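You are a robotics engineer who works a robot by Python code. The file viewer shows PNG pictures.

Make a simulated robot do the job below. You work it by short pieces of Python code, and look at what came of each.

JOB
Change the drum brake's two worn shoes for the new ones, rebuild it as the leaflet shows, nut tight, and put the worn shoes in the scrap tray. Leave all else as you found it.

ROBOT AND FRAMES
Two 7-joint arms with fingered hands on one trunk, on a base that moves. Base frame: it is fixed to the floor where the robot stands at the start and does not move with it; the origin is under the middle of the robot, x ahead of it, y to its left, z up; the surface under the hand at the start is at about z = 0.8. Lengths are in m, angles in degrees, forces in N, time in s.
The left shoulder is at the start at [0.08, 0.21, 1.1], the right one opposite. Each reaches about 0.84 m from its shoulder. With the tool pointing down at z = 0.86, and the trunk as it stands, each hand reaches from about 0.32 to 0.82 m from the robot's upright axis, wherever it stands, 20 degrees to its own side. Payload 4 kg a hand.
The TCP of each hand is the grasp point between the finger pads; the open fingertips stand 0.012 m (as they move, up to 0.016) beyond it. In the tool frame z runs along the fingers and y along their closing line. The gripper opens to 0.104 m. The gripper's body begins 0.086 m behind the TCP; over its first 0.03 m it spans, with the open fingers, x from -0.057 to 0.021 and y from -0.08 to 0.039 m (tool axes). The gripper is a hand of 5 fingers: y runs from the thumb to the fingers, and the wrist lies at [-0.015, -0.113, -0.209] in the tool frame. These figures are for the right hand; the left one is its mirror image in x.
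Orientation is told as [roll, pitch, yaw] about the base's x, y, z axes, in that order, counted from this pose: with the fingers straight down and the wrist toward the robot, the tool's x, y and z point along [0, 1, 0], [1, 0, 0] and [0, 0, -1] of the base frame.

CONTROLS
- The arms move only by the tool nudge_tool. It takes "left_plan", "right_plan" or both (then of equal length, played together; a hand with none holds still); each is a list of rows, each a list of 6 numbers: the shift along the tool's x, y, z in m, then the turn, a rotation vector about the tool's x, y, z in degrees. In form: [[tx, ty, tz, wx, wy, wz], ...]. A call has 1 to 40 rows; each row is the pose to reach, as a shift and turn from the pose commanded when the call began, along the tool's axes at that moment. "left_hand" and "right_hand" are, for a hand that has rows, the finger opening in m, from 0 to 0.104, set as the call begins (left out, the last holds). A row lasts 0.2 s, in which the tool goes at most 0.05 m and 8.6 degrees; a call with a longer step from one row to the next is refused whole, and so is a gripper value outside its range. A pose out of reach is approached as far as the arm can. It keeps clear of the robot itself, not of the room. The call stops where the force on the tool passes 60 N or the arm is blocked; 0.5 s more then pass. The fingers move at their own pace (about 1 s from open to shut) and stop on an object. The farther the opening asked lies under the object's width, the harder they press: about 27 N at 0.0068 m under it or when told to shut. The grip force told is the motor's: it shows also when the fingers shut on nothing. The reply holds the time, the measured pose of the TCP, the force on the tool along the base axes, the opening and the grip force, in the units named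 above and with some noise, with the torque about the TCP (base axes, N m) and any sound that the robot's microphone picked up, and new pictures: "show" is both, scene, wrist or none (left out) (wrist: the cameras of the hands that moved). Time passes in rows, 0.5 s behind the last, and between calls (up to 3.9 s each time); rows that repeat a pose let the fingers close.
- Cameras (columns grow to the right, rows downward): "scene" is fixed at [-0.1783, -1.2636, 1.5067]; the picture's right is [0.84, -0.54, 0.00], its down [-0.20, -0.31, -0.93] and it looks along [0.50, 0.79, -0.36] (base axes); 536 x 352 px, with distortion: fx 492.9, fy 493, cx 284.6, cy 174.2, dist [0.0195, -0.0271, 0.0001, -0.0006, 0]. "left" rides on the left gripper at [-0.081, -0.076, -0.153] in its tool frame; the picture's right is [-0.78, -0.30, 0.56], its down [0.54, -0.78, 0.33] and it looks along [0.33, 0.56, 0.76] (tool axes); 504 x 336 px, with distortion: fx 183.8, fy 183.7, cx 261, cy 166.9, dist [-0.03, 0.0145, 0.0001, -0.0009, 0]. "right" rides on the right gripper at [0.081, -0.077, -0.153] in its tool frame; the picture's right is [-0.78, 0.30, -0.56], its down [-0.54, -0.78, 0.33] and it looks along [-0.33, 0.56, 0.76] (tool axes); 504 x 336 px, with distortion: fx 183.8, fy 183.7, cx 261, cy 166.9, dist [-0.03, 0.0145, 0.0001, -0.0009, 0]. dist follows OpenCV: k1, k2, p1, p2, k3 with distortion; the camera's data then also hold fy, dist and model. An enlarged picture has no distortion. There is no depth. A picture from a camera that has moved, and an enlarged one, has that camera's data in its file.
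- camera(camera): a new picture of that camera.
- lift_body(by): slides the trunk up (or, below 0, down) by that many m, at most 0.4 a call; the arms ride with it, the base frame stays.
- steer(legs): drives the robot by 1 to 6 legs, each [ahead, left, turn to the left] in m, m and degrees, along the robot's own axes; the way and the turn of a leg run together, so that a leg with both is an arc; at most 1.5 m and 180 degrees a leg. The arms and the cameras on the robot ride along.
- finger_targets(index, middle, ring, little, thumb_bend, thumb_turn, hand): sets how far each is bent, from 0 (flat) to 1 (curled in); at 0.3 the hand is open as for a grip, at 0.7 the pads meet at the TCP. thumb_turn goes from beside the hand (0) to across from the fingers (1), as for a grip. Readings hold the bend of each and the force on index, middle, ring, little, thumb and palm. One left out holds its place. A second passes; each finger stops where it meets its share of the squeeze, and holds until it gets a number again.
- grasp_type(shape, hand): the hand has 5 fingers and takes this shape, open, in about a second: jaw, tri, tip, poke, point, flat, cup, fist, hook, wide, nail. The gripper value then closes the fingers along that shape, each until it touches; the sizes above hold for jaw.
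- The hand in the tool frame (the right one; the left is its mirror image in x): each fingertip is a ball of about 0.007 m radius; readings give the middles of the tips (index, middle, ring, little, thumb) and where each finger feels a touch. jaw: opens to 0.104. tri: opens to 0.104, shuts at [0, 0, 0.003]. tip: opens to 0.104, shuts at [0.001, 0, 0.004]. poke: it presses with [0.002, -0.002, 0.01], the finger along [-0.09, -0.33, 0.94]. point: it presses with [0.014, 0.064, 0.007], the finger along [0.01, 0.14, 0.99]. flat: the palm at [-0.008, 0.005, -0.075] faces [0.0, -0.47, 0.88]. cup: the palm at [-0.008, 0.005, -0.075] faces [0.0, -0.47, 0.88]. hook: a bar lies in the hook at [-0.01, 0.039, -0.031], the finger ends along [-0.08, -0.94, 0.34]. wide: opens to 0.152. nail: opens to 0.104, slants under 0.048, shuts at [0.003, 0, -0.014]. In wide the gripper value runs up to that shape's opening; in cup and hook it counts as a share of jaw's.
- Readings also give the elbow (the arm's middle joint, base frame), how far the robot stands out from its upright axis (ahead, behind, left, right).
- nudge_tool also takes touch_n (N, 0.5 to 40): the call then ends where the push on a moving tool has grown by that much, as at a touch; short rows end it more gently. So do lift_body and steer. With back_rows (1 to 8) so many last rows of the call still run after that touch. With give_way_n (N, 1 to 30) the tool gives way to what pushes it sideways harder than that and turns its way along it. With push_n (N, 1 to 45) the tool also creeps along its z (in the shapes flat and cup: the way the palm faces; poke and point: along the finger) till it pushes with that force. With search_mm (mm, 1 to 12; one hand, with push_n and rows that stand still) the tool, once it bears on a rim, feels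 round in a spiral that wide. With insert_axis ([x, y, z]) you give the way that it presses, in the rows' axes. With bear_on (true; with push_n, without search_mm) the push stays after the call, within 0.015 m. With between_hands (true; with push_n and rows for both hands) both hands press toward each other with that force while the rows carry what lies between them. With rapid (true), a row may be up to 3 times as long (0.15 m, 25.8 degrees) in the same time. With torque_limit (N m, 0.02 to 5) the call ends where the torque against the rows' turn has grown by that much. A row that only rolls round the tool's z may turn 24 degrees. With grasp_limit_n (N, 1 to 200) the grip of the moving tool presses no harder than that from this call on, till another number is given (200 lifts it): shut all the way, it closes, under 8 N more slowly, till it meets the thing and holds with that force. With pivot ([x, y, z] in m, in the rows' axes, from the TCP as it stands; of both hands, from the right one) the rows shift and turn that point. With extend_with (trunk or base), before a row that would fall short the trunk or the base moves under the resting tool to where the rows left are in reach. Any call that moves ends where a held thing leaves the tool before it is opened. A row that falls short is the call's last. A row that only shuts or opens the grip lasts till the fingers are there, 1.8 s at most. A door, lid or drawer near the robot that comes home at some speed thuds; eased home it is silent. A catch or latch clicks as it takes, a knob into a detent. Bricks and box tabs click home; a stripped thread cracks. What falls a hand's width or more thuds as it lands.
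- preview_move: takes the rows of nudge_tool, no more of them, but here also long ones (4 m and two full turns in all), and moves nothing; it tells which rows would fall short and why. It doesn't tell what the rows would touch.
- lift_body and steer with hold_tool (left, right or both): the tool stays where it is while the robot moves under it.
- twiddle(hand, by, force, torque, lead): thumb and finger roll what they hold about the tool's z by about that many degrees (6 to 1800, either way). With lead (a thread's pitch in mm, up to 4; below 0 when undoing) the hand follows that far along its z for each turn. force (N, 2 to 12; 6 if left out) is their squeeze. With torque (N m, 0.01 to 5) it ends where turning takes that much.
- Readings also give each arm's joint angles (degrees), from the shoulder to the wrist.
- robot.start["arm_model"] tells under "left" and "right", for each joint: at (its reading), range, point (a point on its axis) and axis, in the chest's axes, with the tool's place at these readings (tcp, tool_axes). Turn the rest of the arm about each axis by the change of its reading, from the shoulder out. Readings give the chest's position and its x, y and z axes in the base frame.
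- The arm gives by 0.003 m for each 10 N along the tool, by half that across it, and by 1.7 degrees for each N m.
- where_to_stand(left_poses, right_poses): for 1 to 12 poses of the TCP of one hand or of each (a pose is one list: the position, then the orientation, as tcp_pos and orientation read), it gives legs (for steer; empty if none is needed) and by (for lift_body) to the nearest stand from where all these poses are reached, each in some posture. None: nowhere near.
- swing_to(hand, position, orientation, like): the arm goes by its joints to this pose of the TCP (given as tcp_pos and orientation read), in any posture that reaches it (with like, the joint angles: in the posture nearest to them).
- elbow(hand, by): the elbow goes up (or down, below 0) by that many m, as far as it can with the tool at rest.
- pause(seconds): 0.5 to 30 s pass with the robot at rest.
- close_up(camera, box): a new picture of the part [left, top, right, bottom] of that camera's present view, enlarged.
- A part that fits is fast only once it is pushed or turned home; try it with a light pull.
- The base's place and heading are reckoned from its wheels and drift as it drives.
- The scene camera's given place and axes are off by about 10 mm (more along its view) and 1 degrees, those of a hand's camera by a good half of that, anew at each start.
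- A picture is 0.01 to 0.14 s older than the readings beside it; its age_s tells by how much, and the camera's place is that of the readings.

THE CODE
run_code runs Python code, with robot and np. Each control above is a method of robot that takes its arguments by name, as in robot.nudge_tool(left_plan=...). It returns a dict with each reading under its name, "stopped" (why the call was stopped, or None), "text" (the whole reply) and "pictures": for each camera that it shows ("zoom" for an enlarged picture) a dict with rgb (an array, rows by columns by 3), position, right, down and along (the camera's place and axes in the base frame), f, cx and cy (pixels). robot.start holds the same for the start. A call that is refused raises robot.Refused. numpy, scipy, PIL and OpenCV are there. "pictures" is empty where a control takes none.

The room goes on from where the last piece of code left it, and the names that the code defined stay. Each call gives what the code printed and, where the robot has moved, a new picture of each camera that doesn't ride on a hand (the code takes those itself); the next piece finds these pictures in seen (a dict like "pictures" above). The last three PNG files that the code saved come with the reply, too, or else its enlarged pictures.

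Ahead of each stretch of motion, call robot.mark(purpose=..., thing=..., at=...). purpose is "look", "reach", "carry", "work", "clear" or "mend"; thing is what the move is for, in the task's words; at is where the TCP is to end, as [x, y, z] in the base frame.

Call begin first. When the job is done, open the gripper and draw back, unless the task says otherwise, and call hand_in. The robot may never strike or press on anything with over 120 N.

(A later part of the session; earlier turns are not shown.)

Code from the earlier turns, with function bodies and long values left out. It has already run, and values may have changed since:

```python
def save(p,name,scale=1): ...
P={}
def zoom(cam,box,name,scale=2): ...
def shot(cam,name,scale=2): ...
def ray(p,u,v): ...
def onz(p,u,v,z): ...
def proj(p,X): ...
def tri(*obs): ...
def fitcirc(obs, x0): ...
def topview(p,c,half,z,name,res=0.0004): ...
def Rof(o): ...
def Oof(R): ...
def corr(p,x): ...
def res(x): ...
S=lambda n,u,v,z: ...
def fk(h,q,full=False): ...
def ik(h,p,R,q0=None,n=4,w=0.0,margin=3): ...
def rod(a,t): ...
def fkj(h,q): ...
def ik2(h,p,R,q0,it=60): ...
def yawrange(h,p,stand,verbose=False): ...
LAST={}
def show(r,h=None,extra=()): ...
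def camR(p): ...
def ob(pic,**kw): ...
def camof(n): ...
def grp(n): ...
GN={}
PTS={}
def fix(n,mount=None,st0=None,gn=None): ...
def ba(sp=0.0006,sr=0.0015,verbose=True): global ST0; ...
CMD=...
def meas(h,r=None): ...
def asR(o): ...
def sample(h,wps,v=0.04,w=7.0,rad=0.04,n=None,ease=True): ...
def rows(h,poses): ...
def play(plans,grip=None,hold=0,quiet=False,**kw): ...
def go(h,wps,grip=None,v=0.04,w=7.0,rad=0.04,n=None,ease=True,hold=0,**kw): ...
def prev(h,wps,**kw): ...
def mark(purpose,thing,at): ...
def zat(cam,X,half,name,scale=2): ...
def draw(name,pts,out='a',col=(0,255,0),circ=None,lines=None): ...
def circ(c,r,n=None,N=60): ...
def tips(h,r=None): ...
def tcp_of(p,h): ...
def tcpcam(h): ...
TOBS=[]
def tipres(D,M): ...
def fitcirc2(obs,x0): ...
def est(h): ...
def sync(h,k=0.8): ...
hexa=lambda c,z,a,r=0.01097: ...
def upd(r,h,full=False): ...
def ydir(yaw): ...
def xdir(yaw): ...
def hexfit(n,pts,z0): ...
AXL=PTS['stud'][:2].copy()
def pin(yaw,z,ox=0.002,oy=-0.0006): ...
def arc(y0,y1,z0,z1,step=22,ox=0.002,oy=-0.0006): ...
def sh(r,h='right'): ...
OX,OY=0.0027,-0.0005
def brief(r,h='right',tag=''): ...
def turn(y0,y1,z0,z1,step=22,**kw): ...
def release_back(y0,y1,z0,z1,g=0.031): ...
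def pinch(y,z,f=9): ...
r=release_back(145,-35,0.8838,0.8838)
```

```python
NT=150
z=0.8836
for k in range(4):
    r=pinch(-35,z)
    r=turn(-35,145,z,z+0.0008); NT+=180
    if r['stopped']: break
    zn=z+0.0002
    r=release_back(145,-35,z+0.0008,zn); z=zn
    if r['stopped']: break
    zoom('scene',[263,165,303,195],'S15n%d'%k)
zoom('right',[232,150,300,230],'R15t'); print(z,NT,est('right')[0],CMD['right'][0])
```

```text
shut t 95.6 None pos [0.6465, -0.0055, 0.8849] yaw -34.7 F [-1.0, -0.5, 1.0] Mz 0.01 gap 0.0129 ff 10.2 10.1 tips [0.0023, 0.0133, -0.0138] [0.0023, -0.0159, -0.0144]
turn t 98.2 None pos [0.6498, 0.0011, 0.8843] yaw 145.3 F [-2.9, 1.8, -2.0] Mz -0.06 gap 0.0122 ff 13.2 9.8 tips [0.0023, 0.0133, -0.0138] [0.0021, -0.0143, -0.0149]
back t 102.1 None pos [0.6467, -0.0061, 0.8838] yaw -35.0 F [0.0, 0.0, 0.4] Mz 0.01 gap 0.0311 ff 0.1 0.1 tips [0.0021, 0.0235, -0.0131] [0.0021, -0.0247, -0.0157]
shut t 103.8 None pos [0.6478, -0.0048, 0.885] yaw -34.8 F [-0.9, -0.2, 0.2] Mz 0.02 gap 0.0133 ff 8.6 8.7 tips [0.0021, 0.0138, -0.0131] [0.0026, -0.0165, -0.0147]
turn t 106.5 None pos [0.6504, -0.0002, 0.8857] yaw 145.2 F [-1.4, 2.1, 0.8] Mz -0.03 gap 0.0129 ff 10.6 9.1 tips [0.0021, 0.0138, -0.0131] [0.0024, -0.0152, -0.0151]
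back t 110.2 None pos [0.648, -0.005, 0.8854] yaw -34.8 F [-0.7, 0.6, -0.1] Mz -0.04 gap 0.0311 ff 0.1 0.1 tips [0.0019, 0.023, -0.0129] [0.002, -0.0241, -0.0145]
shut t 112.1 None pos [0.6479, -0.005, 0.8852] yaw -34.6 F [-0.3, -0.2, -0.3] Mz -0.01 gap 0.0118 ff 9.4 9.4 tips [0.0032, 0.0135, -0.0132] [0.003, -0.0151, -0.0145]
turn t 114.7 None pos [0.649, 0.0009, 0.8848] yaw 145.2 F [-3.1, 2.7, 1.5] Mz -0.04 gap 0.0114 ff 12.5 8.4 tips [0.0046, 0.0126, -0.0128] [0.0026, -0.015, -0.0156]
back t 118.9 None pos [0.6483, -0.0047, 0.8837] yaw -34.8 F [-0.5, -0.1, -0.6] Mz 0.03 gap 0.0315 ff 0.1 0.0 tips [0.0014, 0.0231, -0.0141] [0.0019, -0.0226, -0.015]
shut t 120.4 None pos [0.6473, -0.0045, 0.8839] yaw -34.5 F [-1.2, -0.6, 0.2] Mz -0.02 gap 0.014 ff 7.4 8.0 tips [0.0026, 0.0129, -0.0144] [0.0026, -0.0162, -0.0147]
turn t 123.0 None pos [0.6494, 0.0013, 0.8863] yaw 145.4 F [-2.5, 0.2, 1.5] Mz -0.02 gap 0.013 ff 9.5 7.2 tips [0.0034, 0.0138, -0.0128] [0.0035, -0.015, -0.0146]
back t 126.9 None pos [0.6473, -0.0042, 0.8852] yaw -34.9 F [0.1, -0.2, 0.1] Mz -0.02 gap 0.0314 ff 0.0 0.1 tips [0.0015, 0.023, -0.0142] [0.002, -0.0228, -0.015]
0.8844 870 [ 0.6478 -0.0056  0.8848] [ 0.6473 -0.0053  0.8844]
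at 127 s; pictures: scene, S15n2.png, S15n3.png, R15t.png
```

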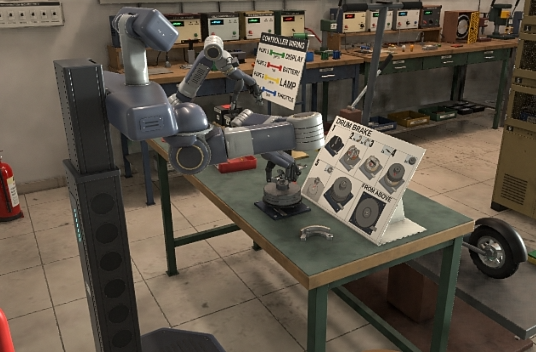

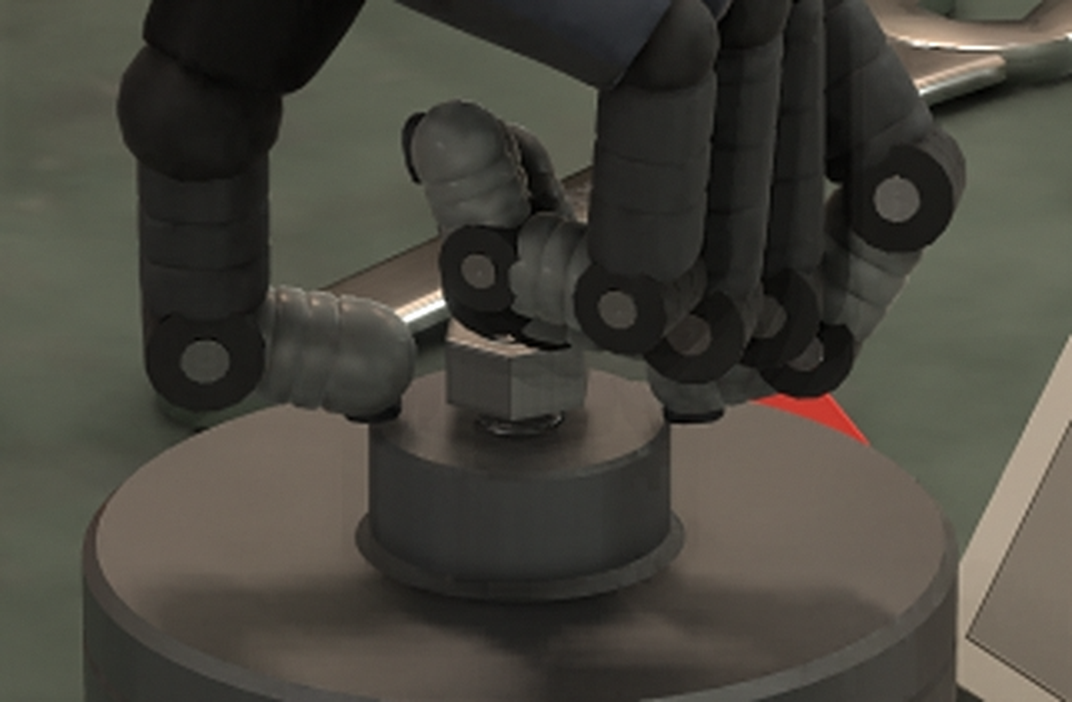

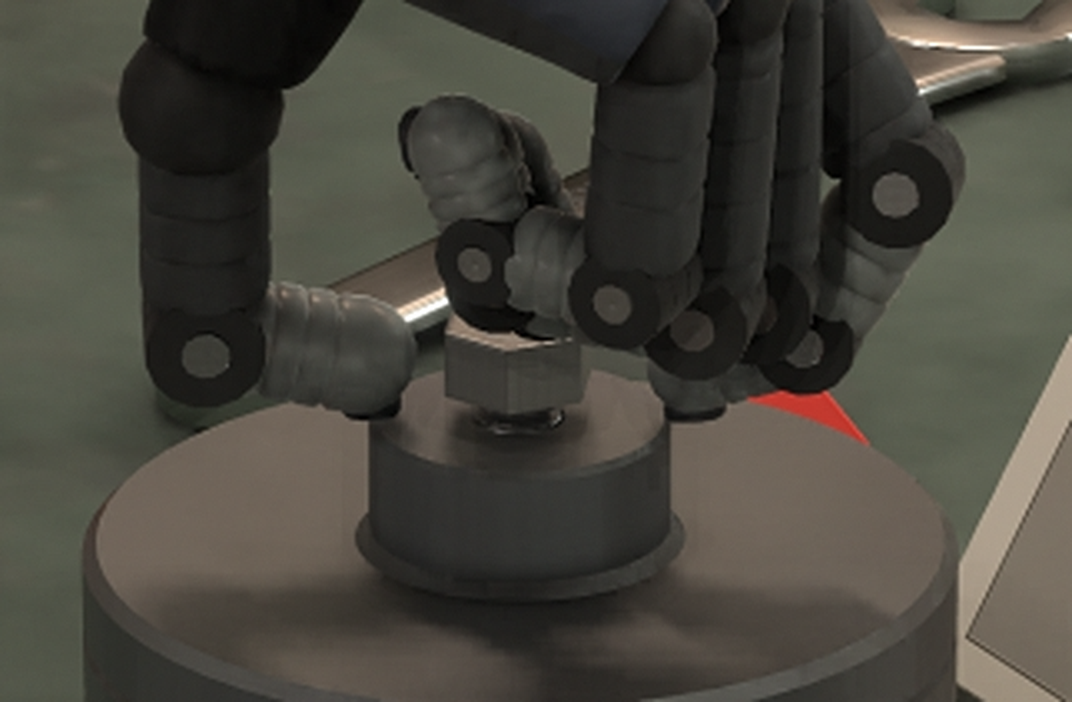

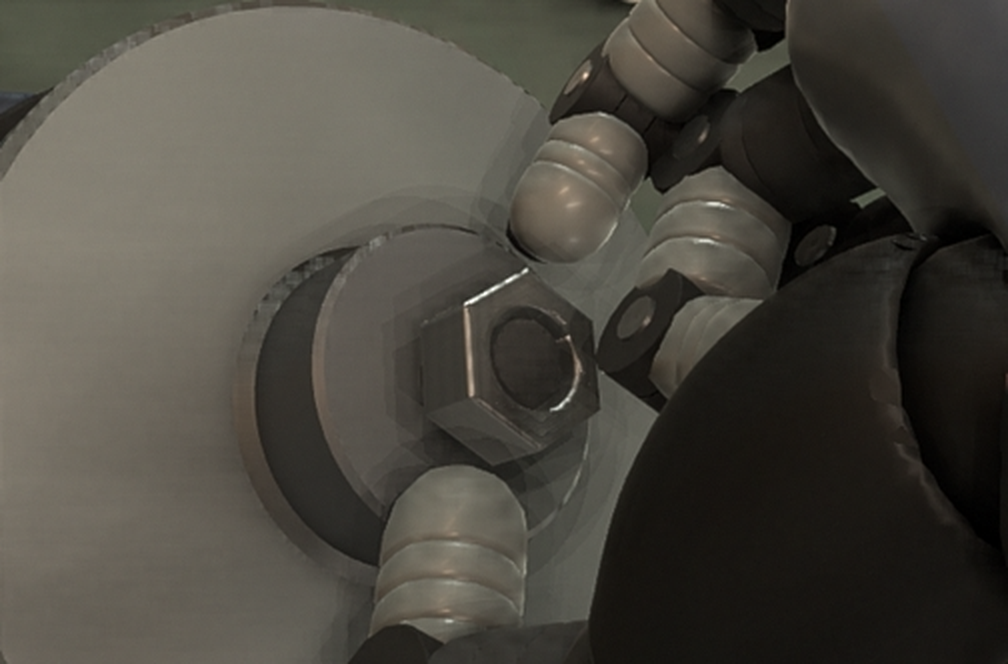

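```python
z=0.8856; ya=-38
for k in range(4):
    r=pinch(ya,z)
    r=turn(ya,ya+181.5,z,z+0.0009); NT+=180
    if r['stopped']: break
    z+=0.000875
    if k==3: break
    r=release_back(ya+181.5,ya,z,z)
    if r['stopped']: break
    zoom('scene',[263,165,303,195],'S16n%d'%k)
zoom('scene',[263,165,303,195],'S16n'); zoom('right',[232,150,300,230],'R16t'); print(z,NT,est('right')[0],CMD['right'][0])
```

```text
shut t 127.7 None pos [0.6472, -0.0046, 0.8856] yaw -37.9 F [-1.0, 0.5, 0.0] Mz 0.04 gap 0.0172 ff 0.9 1.3 tips [0.0026, 0.0137, -0.0121] [0.0036, -0.0182, -0.0162]
turn t 130.3 None pos [0.6498, -0.0003, 0.8875] yaw 143.7 F [-1.9, 1.0, -0.5] Mz -0.03 gap 0.0118 ff 10.5 8.5 tips [0.0031, 0.0131, -0.0136] [0.0034, -0.0147, -0.0147]
back t 134.2 None pos [0.6485, -0.0051, 0.8879] yaw -38.0 F [-0.3, -0.3, -0.3] Mz 0.03 gap 0.0307 ff 0.0 0.0 tips [0.0019, 0.0222, -0.0137] [0.0022, -0.0246, -0.0148]
shut t 135.9 None pos [0.6476, -0.0051, 0.8866] yaw -37.9 F [-0.7, -0.4, 0.3] Mz -0.06 gap 0.0125 ff 8.7 8.8 tips [0.0027, 0.0135, -0.0131] [0.0033, -0.0158, -0.0151]
turn t 138.6 None pos [0.6492, -0.0004, 0.8886] yaw 143.8 F [-1.8, 2.6, -0.7] Mz -0.02 gap 0.0122 ff 10.5 7.3 tips [0.0027, 0.0135, -0.0131] [0.0026, -0.0153, -0.0151]
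back t 142.3 None pos [0.6462, -0.0049, 0.888] yaw -37.7 F [-0.3, 0.2, 0.0] Mz -0.03 gap 0.0307 ff 0.0 0.0 tips [0.0021, 0.0229, -0.0127] [0.0019, -0.0248, -0.0147]
shut t 144.2 None pos [0.6473, -0.0045, 0.8881] yaw -37.7 F [0.7, -0.3, 0.2] Mz -0.03 gap 0.0127 ff 10.3 10.1 tips [0.003, 0.0132, -0.0134] [0.0035, -0.016, -0.015]
turn t 146.9 None pos [0.6501, 0.0013, 0.8884] yaw 144.1 F [-2.3, 0.7, 0.3] Mz -0.01 gap 0.0128 ff 11.1 9.0 tips [0.003, 0.0132, -0.0134] [0.0017, -0.015, -0.0162]
back t 150.6 None pos [0.6463, -0.0043, 0.8897] yaw -38.1 F [0.5, 0.3, -0.2] Mz 0.0 gap 0.0318 ff 0.0 0.1 tips [0.0022, 0.0237, -0.0142] [0.0018, -0.024, -0.0148]
shut t 152.3 None pos [0.6481, -0.005, 0.888] yaw -38.0 F [-0.7, 0.4, 1.8] Mz 0.02 gap 0.0131 ff 9.0 9.5 tips [0.0033, 0.0124, -0.014] [0.0031, -0.0157, -0.0149]
turn t 155.0 None pos [0.6481, 0.0013, 0.8889] yaw 143.9 F [-0.6, 1.6, 0.5] Mz 0.0 gap 0.0127 ff 10.5 8.1 tips [0.0028, 0.0123, -0.0127] [0.0029, -0.0154, -0.0155]
0.8890999999999999 1590 [ 0.6496 -0.0006  0.889 ] [ 0.6496 -0.0003  0.8891]
at 155 s; pictures: scene, S16n2.png, S16n.png, R16t.png
```

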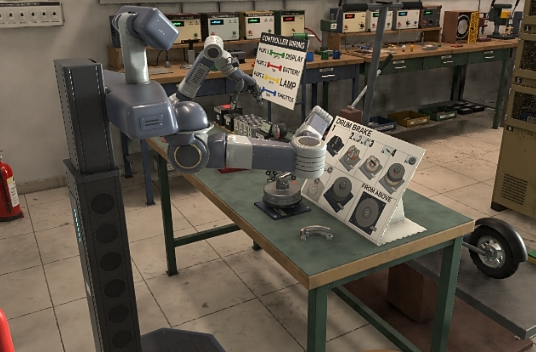

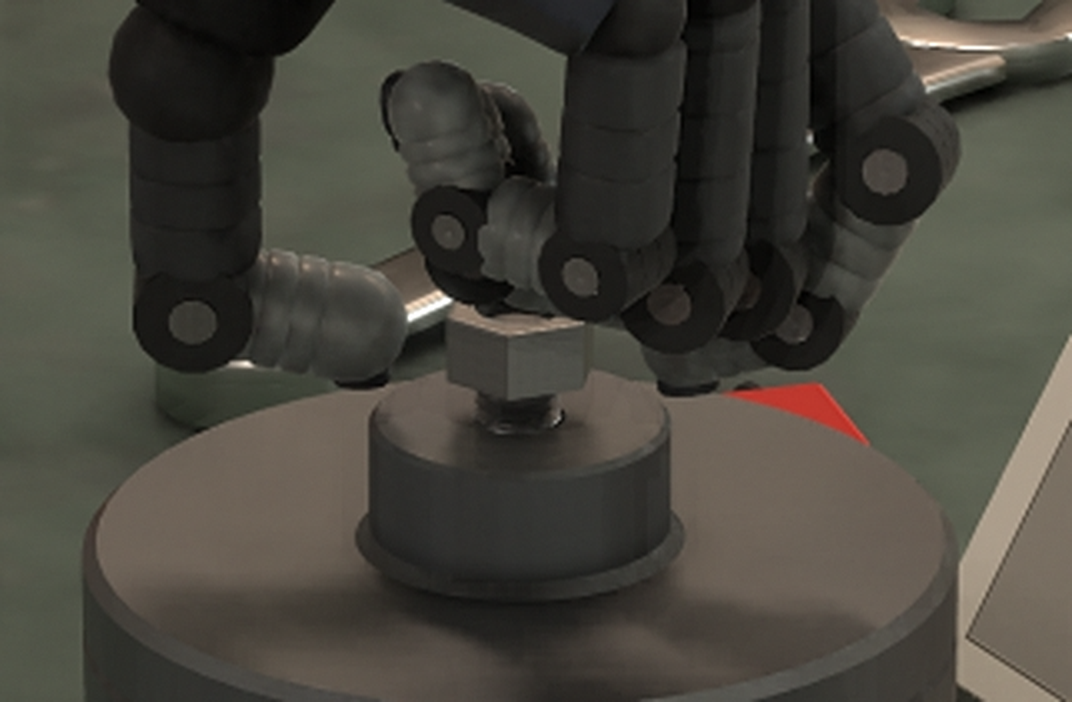

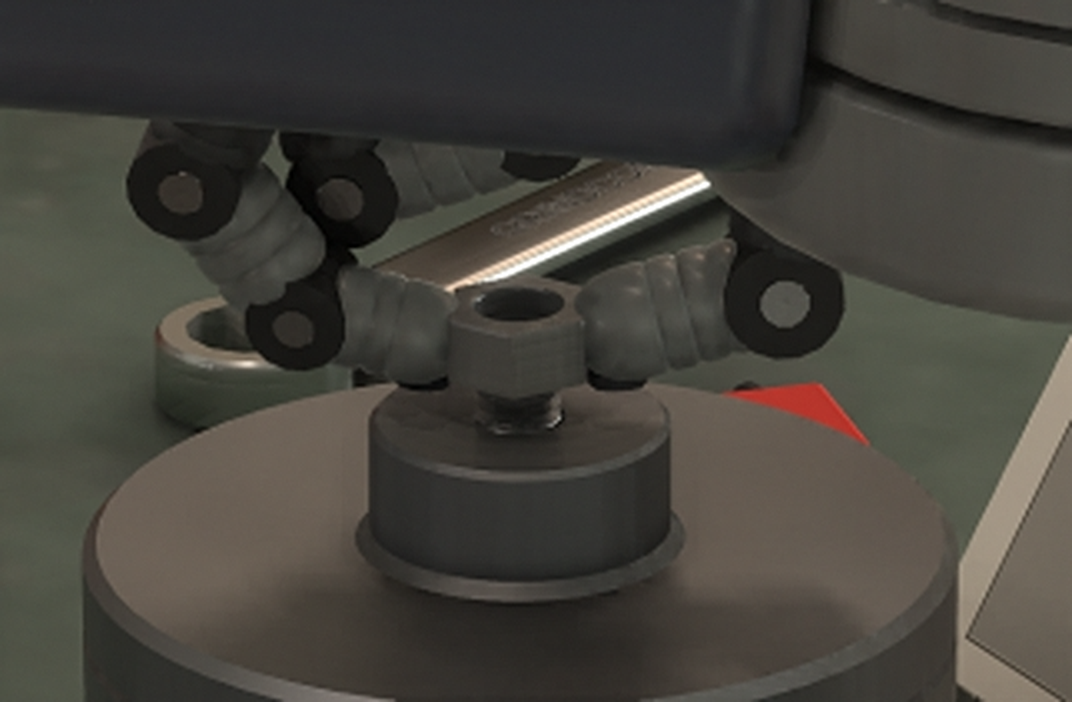

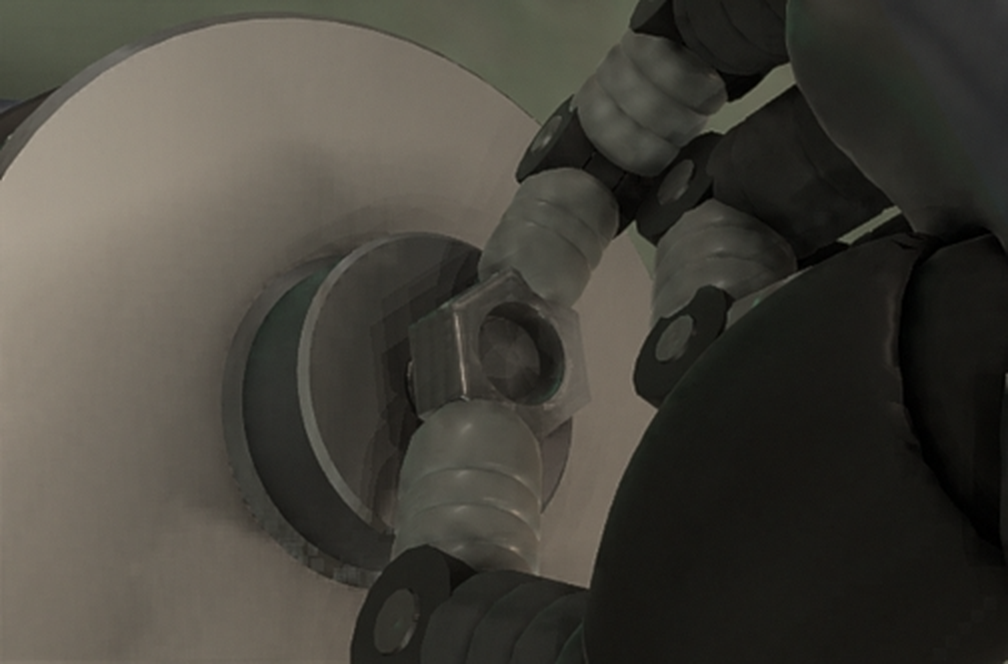

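```python
p0=CMD['right'][0].copy()
r=go('right',[(p0+[0,0,0.012],None)],v=0.0015,ease=False,touch_n=3.0); sh(r); print(est('right')[0])
zoom('scene',[263,165,303,195],'S17n'); zoom('right',[232,150,300,230],'R17t')
```

```text
t 157.1 stopped: None
  right pos [0.6495, 0.0007, 0.9015] ori [0.2, 0.0, 143.6] F [-0.2, -1.8, -0.2] M [-0.01, -0.03, 0.0] gap 0.0126 grip 9.1 ff [9.6, 0.0, 0.0, 0.1, 9.1, 0.0]
  + right_touch [[0.0027, 0.009, -0.0127], None, None, None, [0.0036, -0.0103, -0.0157]]
  + right joints allow a turn about the tool's z of [90.0, -90.0]
    meas-cmd mm [-0.1  1.   0.4] deg [-0.16  0.12  0.1 ] q [27.1, 86.5, -83.7, 71.3, 121.5, -100.0, -95.0] chest z 1.1053
    tips [0.0028, 0.0123, -0.0127] [0.0029, -0.0154, -0.0155] touch [[0.0027, 0.009, -0.0127], None, None, None, [0.0036, -0.0103, -0.0157]] meanF None
[ 0.6496 -0.0016  0.9003]
at 157 s; pictures: scene, S17n.png, R17t.png
```

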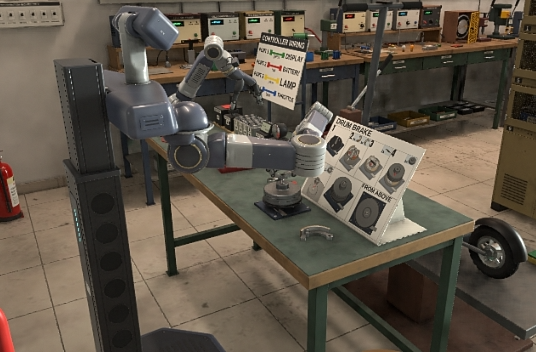

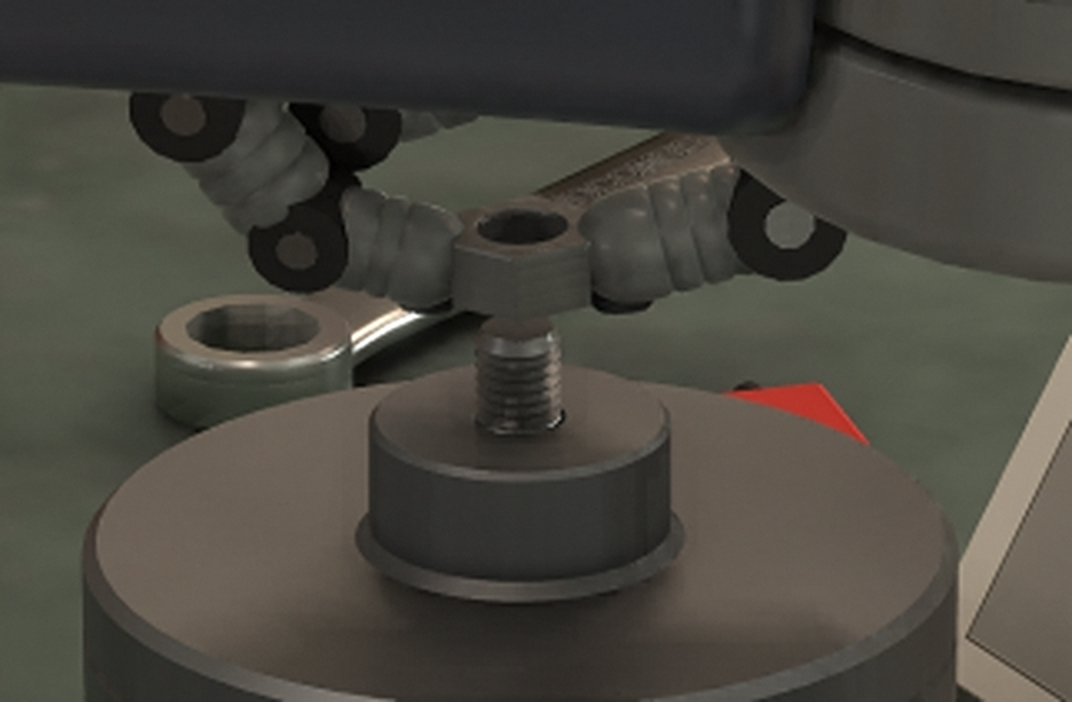

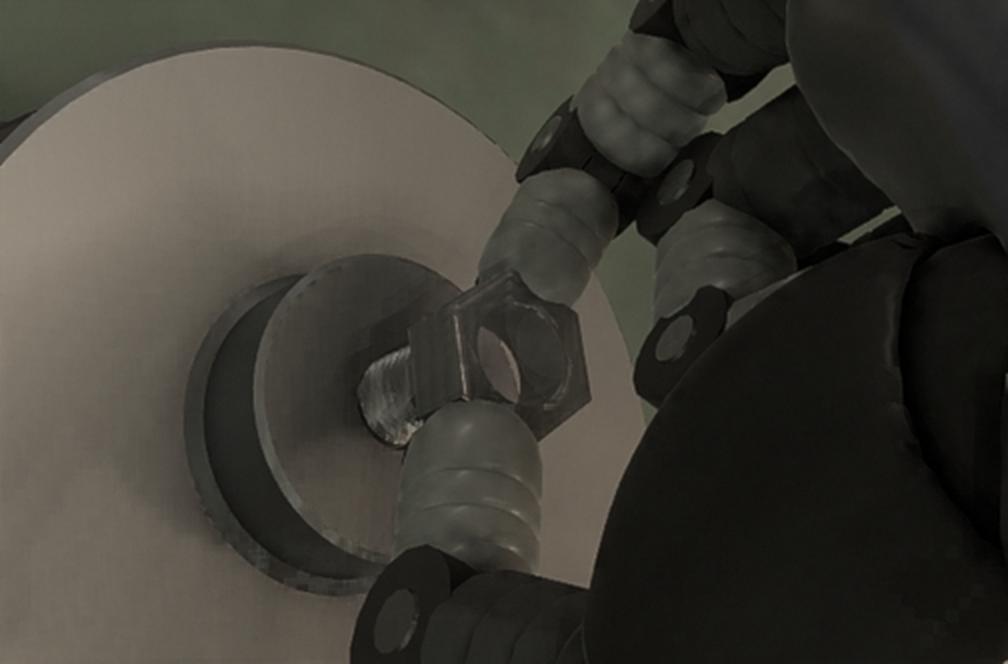

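```python
ZT=0.80
print('plate bottom corner',onz(fix('S1'),412,647,0.80), 'leaf',PTS['leaf'])
o,d=ray(fix('S1'),412,647); print('z at plate corner',o+d*(-0.069-o[1])/d[1])
print('edge',onz(fix('R2f'),5,262,ZT),onz(fix('R2f'),268,668,ZT),onz(fix('L1f'),1000,637,ZT))
print('A eye',onz(fix('R0a'),646,291,ZT+0.01),'toe',onz(fix('R0a'),400,505,ZT+0.01),'mid',onz(fix('R0a'),420,255,ZT+0.025))
print('tray',[onz(fix('L1f'),u,v,ZT+0.04) for u,v in((595,418),(637,562),(502,580),(497,448))])
print('B eye',onz(fix('L1b'),522,520,ZT+0.01))
NUTP=np.array([0.578,0.15])
def pinat(c,yaw,z,ox=0.003,oy=-0.0013): return np.r_[c[:2],z]-ox*xdir(yaw)-oy*ydir(yaw)
wp=[([0.645,0.01,0.925],135),([0.60,0.115,0.915],85),(pinat(NUTP,60,0.87),60),(pinat(NUTP,60,0.805),60)]
prev('right',wp,rad=0.03)
```

```text
plate bottom corner [ 0.5762 -0.0679  0.8   ] leaf [0.7591 0.0562 0.8032]
z at plate corner [ 0.5755 -0.069   0.8007]
edge [0.5145 0.2318 0.8   ] [ 0.4992 -0.0625  0.8   ] [0.5107 0.1806 0.8   ]
A eye [ 0.6477 -0.2538  0.81  ] toe [ 0.5766 -0.2192  0.81  ] mid [ 0.6228 -0.1945  0.825 ]
tray [array([0.7593, 0.3608, 0.84  ]), array([0.6189, 0.3824, 0.84  ]), array([0.6482, 0.5398, 0.84  ]), array([0.7871, 0.4976, 0.84  ])]
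B eye [0.5947 0.595  0.81  ]
16 rows: every row is in reach
right fingertips at the last pose, as now bent (base frame): [[0.585, 0.162, 0.818], [0.587, 0.144, 0.864], [0.6, 0.133, 0.87], [0.61, 0.126, 0.876], [0.571, 0.138, 0.82]]
at 157 s; pictures: scene
```

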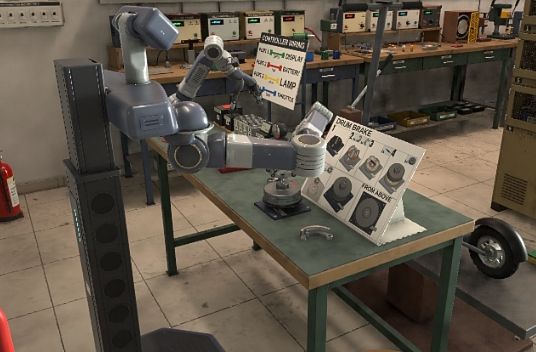

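```python
mark('carry','nut',pinat(NUTP,60,0.794))
r=go('right',wp,rad=0.03,v=0.035); sh(r); sync('right',0.7)
r=go('right',[(pinat(NUTP,60,0.788),60)],v=0.002,ease=False,touch_n=2.0); sh(r); sync('right',1)
zoom('right',[232,150,300,230],'R18t'); zat('scene',[*NUTP,0.81],22,'S18n')
```

```text
t 160.7 stopped: None
  right pos [0.58, 0.1492, 0.8049] ori [0.0, 0.4, 60.3] F [-0.4, 0.8, -0.2] M [0.0, -0.02, 0.01] gap 0.0133 grip 8.7 ff [9.3, 0.0, 0.0, 0.0, 8.8, 0.1]
  + right_touch [[0.0024, 0.0083, -0.0134], None, None, None, [0.0036, -0.0109, -0.0142]]
  + right joints allow a turn about the tool's z of [140.0, -10.0]
    meas-cmd mm [-1.2 -0.4 -0.1] deg [-0.35  0.2   0.3 ] q [19.5, 90.7, -110.8, 110.4, 54.8, -41.5, 48.1] chest z 1.1026
    tips [0.0037, 0.0131, -0.014] [0.0034, -0.0156, -0.0153] touch [[0.0024, 0.0083, -0.0134], None, None, None, [0.0036, -0.0109, -0.0142]] meanF None
  est right [0.5803 0.1486 0.8048] [-0.05  0.35 60.4 ]
t 162.8 stopped: stopped in row 8 (right hand): the force on the tool changed by as much as was asked; the commanded pose now lies on the row's line, as far along as the tool got
  right pos [0.5804, 0.1515, 0.7922] ori [-0.2, -0.3, 60.0] F [0.5, -0.6, 1.3] M [0.0, -0.01, 0.04] gap 0.0133 grip 8.8 ff [9.9, 0.0, 0.0, 0.1, 9.7, 0.1]
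  + right_touch [[0.0034, 0.0092, -0.0134], None, None, None, [0.0031, -0.0111, -0.014]]
  + right joints allow a turn about the tool's z of [140.0, -10.0]
  + stopped in row 8 (right hand) the force on the tool changed by as much as was asked; the commanded pose now lies on the row's line, as far along as the tool got
    meas-cmd mm [0. 0. 0.] deg [ 0.16 -0.32 -0.  ] q [19.6, 88.1, -111.6, 109.6, 51.2, -41.5, 49.2] chest z 1.1025
    tips [0.0037, 0.0131, -0.014] [0.0034, -0.0156, -0.0153] touch [[0.0034, 0.0092, -0.0134], None, None, None, [0.0031, -0.0111, -0.014]] meanF None
  est right [0.5811 0.15   0.7928] [-0.11 -0.11 59.91]
at 163 s; pictures: scene, R18t.png, S18n.png
```

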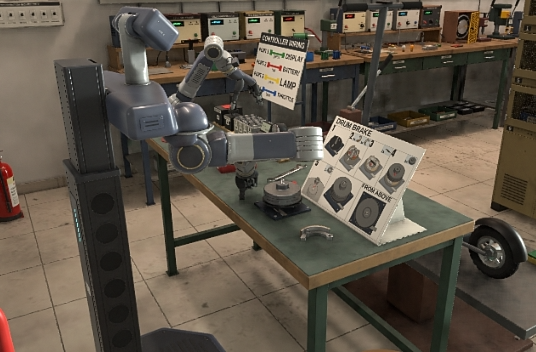

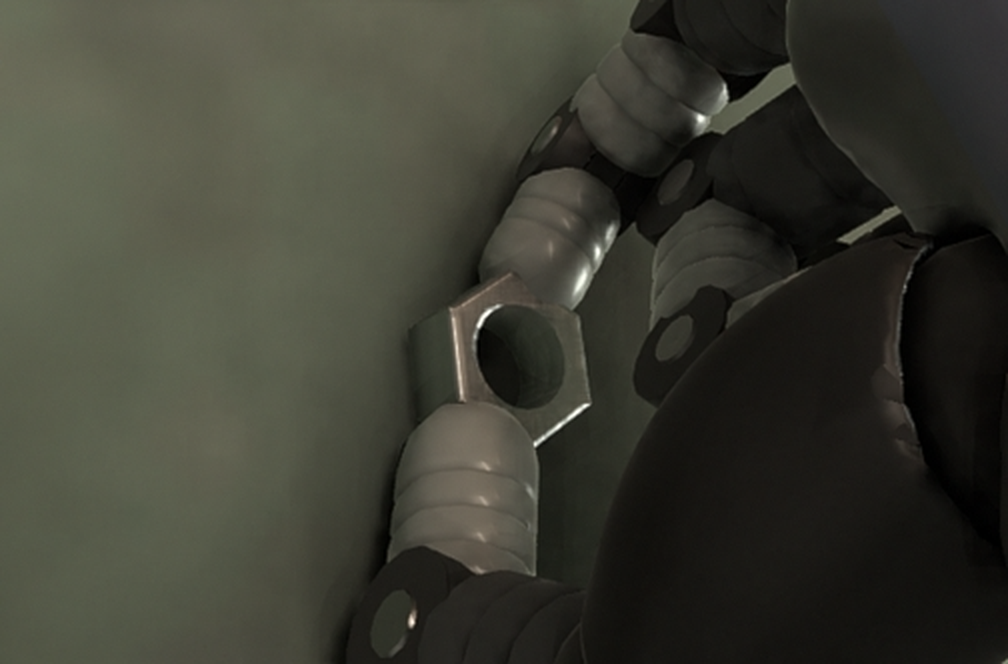

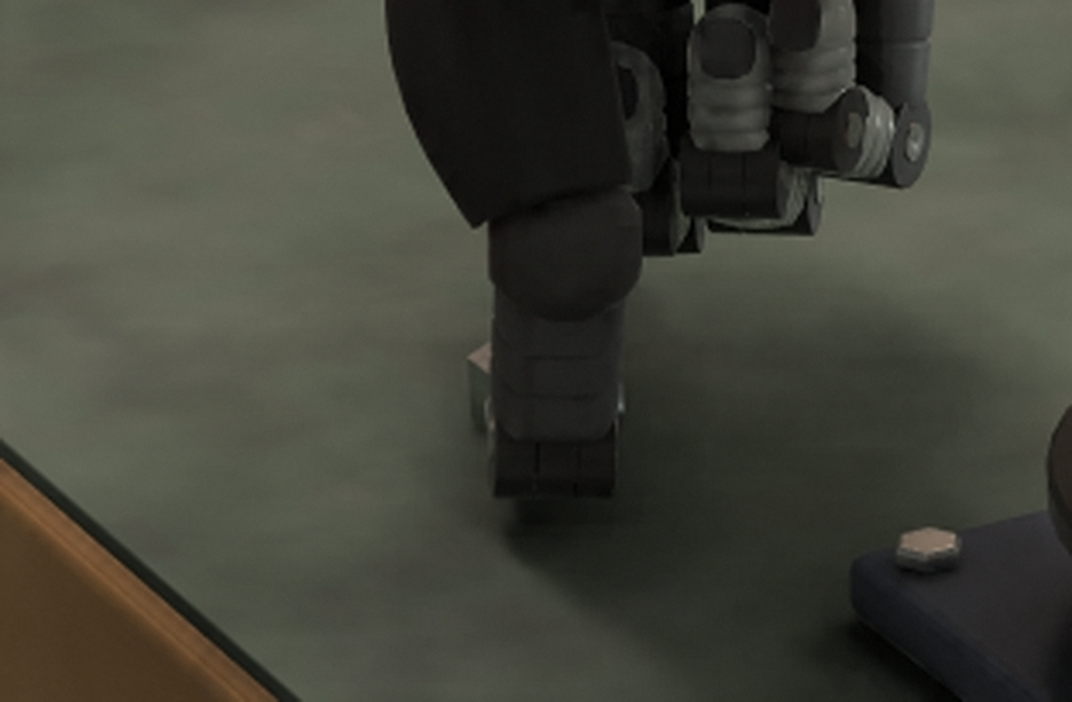

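```python
NUTG=[CMD['right'][0].copy(),60]; print(NUTG)
sync('left',1)
r=robot.grasp_type(shape='tri',hand='left'); upd(r,'left'); print(r['left_fingertips'])
p0=CMD['right'][0].copy()
mark('clear','nut',p0+[0,0,0.05])
r=play({'right':[(p0+[0,0,dz],CMD['right'][1]) for dz in (0,0.0003,0.001,0.006,0.02,0.04,0.05)]},{'right':0.033}); sh(r)
zat('right',[*NUTP,0.81],50,'R19n')
pr=sample('right',[([0.585,0.12,0.955],58),([0.60,-0.17,0.975],45)],rad=0.05)
pl=sample('left',[([0.66,0.20,1.03],-20),([0.648,0.02,0.975],-45)],rad=0.05,v=0.035)
pl=[tuple(CMD['left'])]*4+pl
print(len(pr),len(pl)); n=max(len(pr),len(pl)); pr+= [pr[-1]]*(n-len(pr)); pl+=[pl[-1]]*(n-len(pl))
print(robot.preview_move(right_plan=rows('right',pr),left_plan=rows('left',pl))['text'])
print([round(float(np.linalg.norm(a[0]-b[0])),2) for a,b in zip(pr,pl)])
```

```text
[array([0.5811, 0.15  , 0.7928]), 60]
  est left [0.7055 0.323  1.0755] [-0.09  0.14 -0.08]
t 163.7 stopped: None
  left pos [0.7038, 0.3241, 1.0754] ori [0.0, 0.2, -0.1] F [0.7, 0.4, -0.6] M [-0.02, 0.02, 0.01] gap 0.1019 grip 0.1 ff [0.0, 0.1, 0.1, 0.1, 0.1, 0.0]
  + right_touch [[0.003, 0.0088, -0.0139], None, None, None, [0.0024, -0.0107, -0.015]]
[[-0.0085, 0.0588, 0.0025], [0.0091, 0.0584, 0.0044], [0.0249, -0.0077, -0.0516], [0.0361, -0.0088, -0.0568], [0.0007, -0.0598, 0.002]]
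t 166.4 stopped: None
  right pos [0.5815, 0.15, 0.8435] ori [-0.2, -0.2, 60.0] F [-0.2, -0.6, -0.4] M [0.0, 0.0, 0.03] gap 0.0328 grip 0.1 ff [0.0, 0.1, 0.1, 0.1, 0.0, 0.1]
  + right joints allow a turn about the tool's z of [140.0, -10.0]
    meas-cmd mm [0.4 0.  0.7] deg [ 0.03 -0.12  0.09] q [20.5, 96.0, -105.9, 112.5, 62.2, -43.4, 46.2] chest z 1.103
    tips [0.0014, 0.024, -0.0141] [0.0019, -0.024, -0.0141] touch None meanF None
12 16
every row is in reach
left fingertips at the last pose, as now bent (base frame): [[0.68, -0.027, 0.973], [0.694, -0.015, 0.972], [0.658, 0.043, 1.031], [0.666, 0.052, 1.038], [0.603, 0.062, 0.974]]
right fingertips at the last pose, as now bent (base frame): [[0.616, -0.151, 0.989], [0.604, -0.179, 1.022], [0.613, -0.192, 1.03], [0.62, -0.201, 1.036], [0.582, -0.185, 0.99]]
[0.31, 0.29, 0.28, 0.28, 0.3, 0.31, 0.31, 0.31, 0.31, 0.32, 0.31, 0.29, 0.26, 0.23, 0.21, 0.2]
at 166 s; pictures: scene, R19n.png
```

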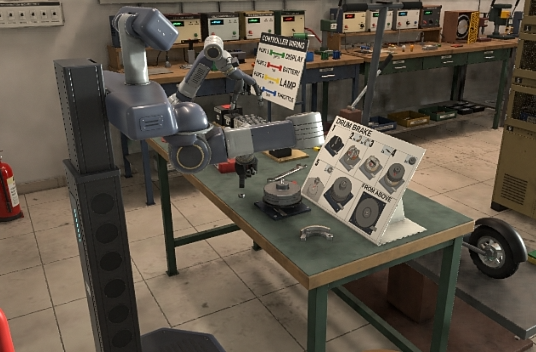

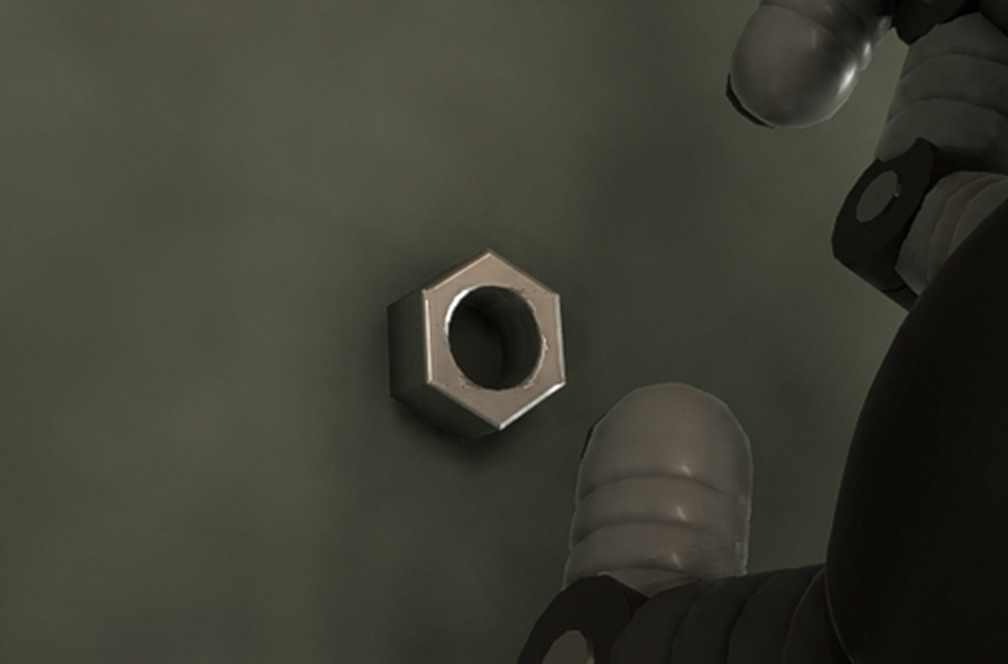

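```python
NUTC,NUTA=hexfit('R19n',[(490,250),(423,290),(428,385),(499,430),(566,383),(559,294)],0.8095)
mark('reach','drum',[*AXL,0.884])
r=play({'right':pr,'left':pl},{'left':0.062}); print(r['left_fingertips'])
sync('left'); sync('right')
zat('left',[0.65,0,0.85],100,'L20b'); zoom('left',[200,135,300,260],'L20t'); zat('right',[0.65,0,0.85],70,'R20b')
```

```text
R19n centre [0.5768 0.1493 0.8095] r 0.01082 corner angle 27.5
t 170.6 stopped: None
  right pos [0.6008, -0.1683, 0.9761] ori [0.0, -0.3, 45.0] F [-1.1, 0.0, 0.0] M [0.02, -0.02, 0.01] gap 0.0328 grip 0.1 ff [0.0, 0.0, 0.1, 0.0, 0.0, 0.0]
  + left joints allow a turn about the tool's z of [130.0, -100.0]
  + right joints allow a turn about the tool's z of [40.0, -100.0]
    meas-cmd mm [0.8 1.7 1.1] deg [ 0.21 -0.21  0.  ] q [84.6, 87.6, -68.6, 114.6, 106.0, -74.2, -13.9] chest z 1.1033
t 170.6 stopped: None
  left pos [0.6455, 0.0205, 0.9765] ori [0.0, 0.1, -45.2] F [0.4, -0.7, 0.2] M [-0.01, 0.03, 0.01] gap 0.0615 grip 0.0 ff [0.0, 0.1, 0.1, 0.0, 0.0, 0.0]
  + left joints allow a turn about the tool's z of [130.0, -100.0]
  + right joints allow a turn about the tool's z of [40.0, -100.0]
    meas-cmd mm [-2.5  0.5  1.5] deg [ 0.07  0.07 -0.2 ] q [13.7, 84.1, -66.5, 100.8, 65.3, -84.7, 36.5] chest z 1.1033
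[[-0.0087, 0.0384, 0.0039], [0.0088, 0.038, 0.0043], [0.0249, -0.0077, -0.0553], [0.0354, -0.0075, -0.0624], [-0.0002, -0.038, 0.0023]]
  est left [0.6452 0.0198 0.9758] [ -0.09   0.14 -45.16]
  est right [ 0.6013 -0.1698  0.9753] [ 0.15 -0.23 44.98]
at 171 s; pictures: scene, L20b.png, L20t.png, R20b.png
```

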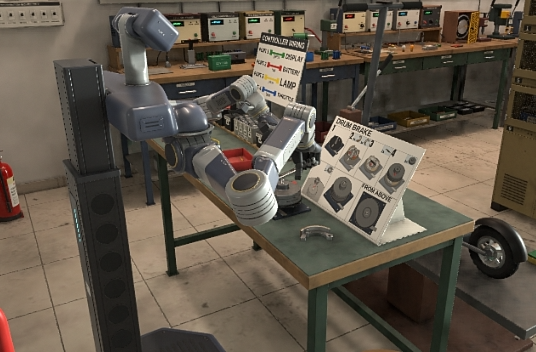

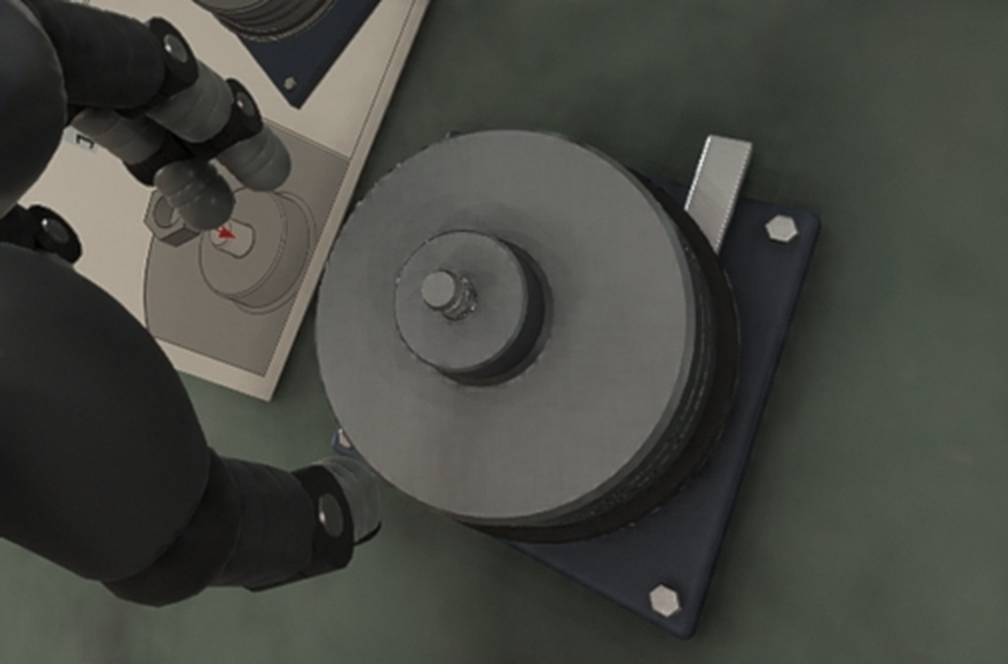

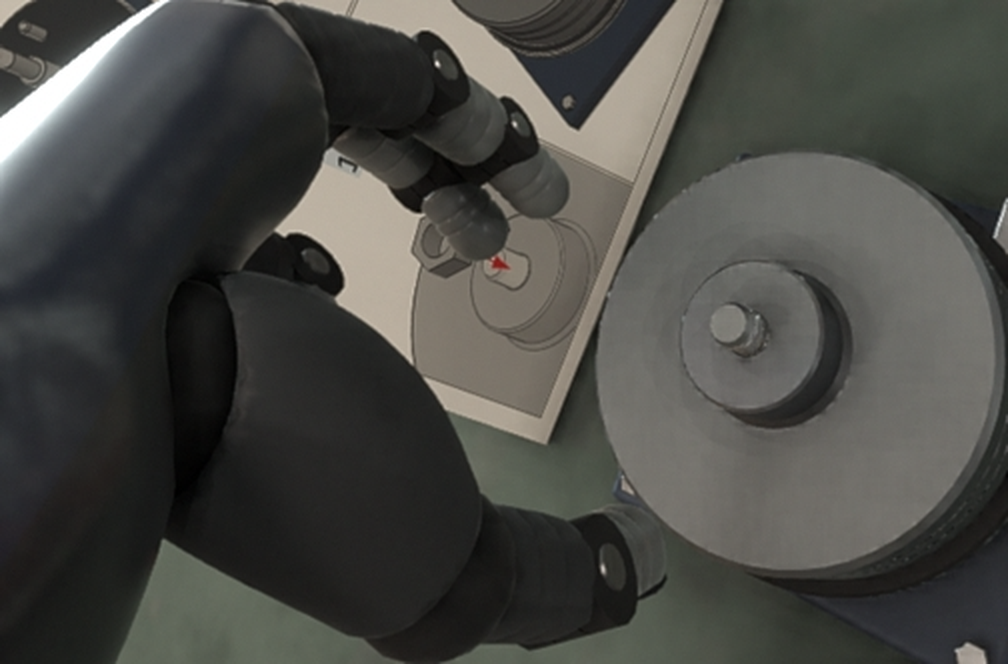

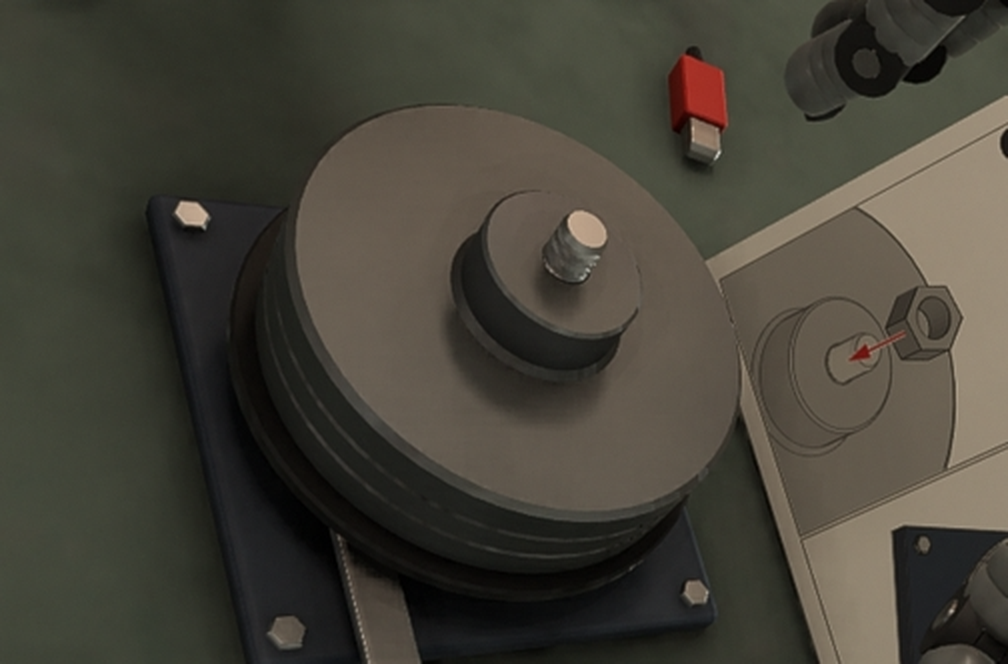

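```python
ob('L20b',stud=(439,289),bNR=(781,229),bNL=(664,600),lv1=(753,143),lv2=(709,136),leaf=(269,401))
ob('R20b',stud=(587,229),bNL=(191,214),bNR=(286,631),bFR=(695,592),red1=(684,54),red2=(724,71))
TOBS.append(('L20t',LAST['left_fingertips'][0],541,190,4)); TOBS.append(('L20t',LAST['left_fingertips'][1],480,231,4))
ba(sp=0.0005,sr=0.001)
AXL=PTS['stud'][:2].copy()
pt,Rt=tcp_of(P['L20t'],'left'); T=pt+GN[grp('L20t')][:3]+np.array(LAST['left_fingertips'])@Rt.T; cp=fix('L20t')['position']
draw('L20t',[],'a',lines=[circ(T[i],0.007,T[i]-cp) for i in (0,1,4)]+[circ([*AXL,0.8889],0.0195),circ([*AXL,0.871],0.0585)])
```

```text
right [ 0.0495  4.2613 -8.4847] [ 0.5242  0.0322 -0.1584]
left [ 0.7881 -2.2156 -4.9591] [0.1455 0.3822 0.2895]
scene [ 0.5313 -7.9853 22.9681] [-0.2929  0.9605  0.3633]
st0 [-0.0042 -0.     -0.0014] cost 38.91635408907284 n 293
bFL [0.7126 0.0551 0.8109] [0.4 0.4 0.8]
bFR [ 0.7067 -0.0668  0.8108] [0.5 0.4 0.8]
bNL [0.5907 0.0612 0.8108] [0.4 0.4 0.8]
bNR [ 0.5845 -0.0609  0.8107] [0.4 0.4 0.8]
jawa [0.9338 0.2939 0.8051] [1.3 1.  1.4]
jawb [0.9446 0.2761 0.8054] [1.3 1.  1.4]
leaf [0.759  0.0562 0.8034] [0.5 0.4 0.9]
lv1 [ 0.5979 -0.0854  0.8196] [0.4 0.4 0.8]
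lv2 [ 0.6111 -0.0859  0.8194] [0.4 0.4 0.8]
red1 [0.7821 0.1439 0.8106] [0.7 0.6 1.1]
red2 [0.7982 0.139  0.8108] [0.7 0.5 1. ]
red3 [0.7903 0.1132 0.8101] [0.7 0.5 1.1]
ring [0.7363 0.2082 0.8109] [0.6 0.6 1. ]
stud [ 0.6485 -0.0029  0.9022] [0.3 0.3 0.7]
at 171 s; pictures: a.png
```

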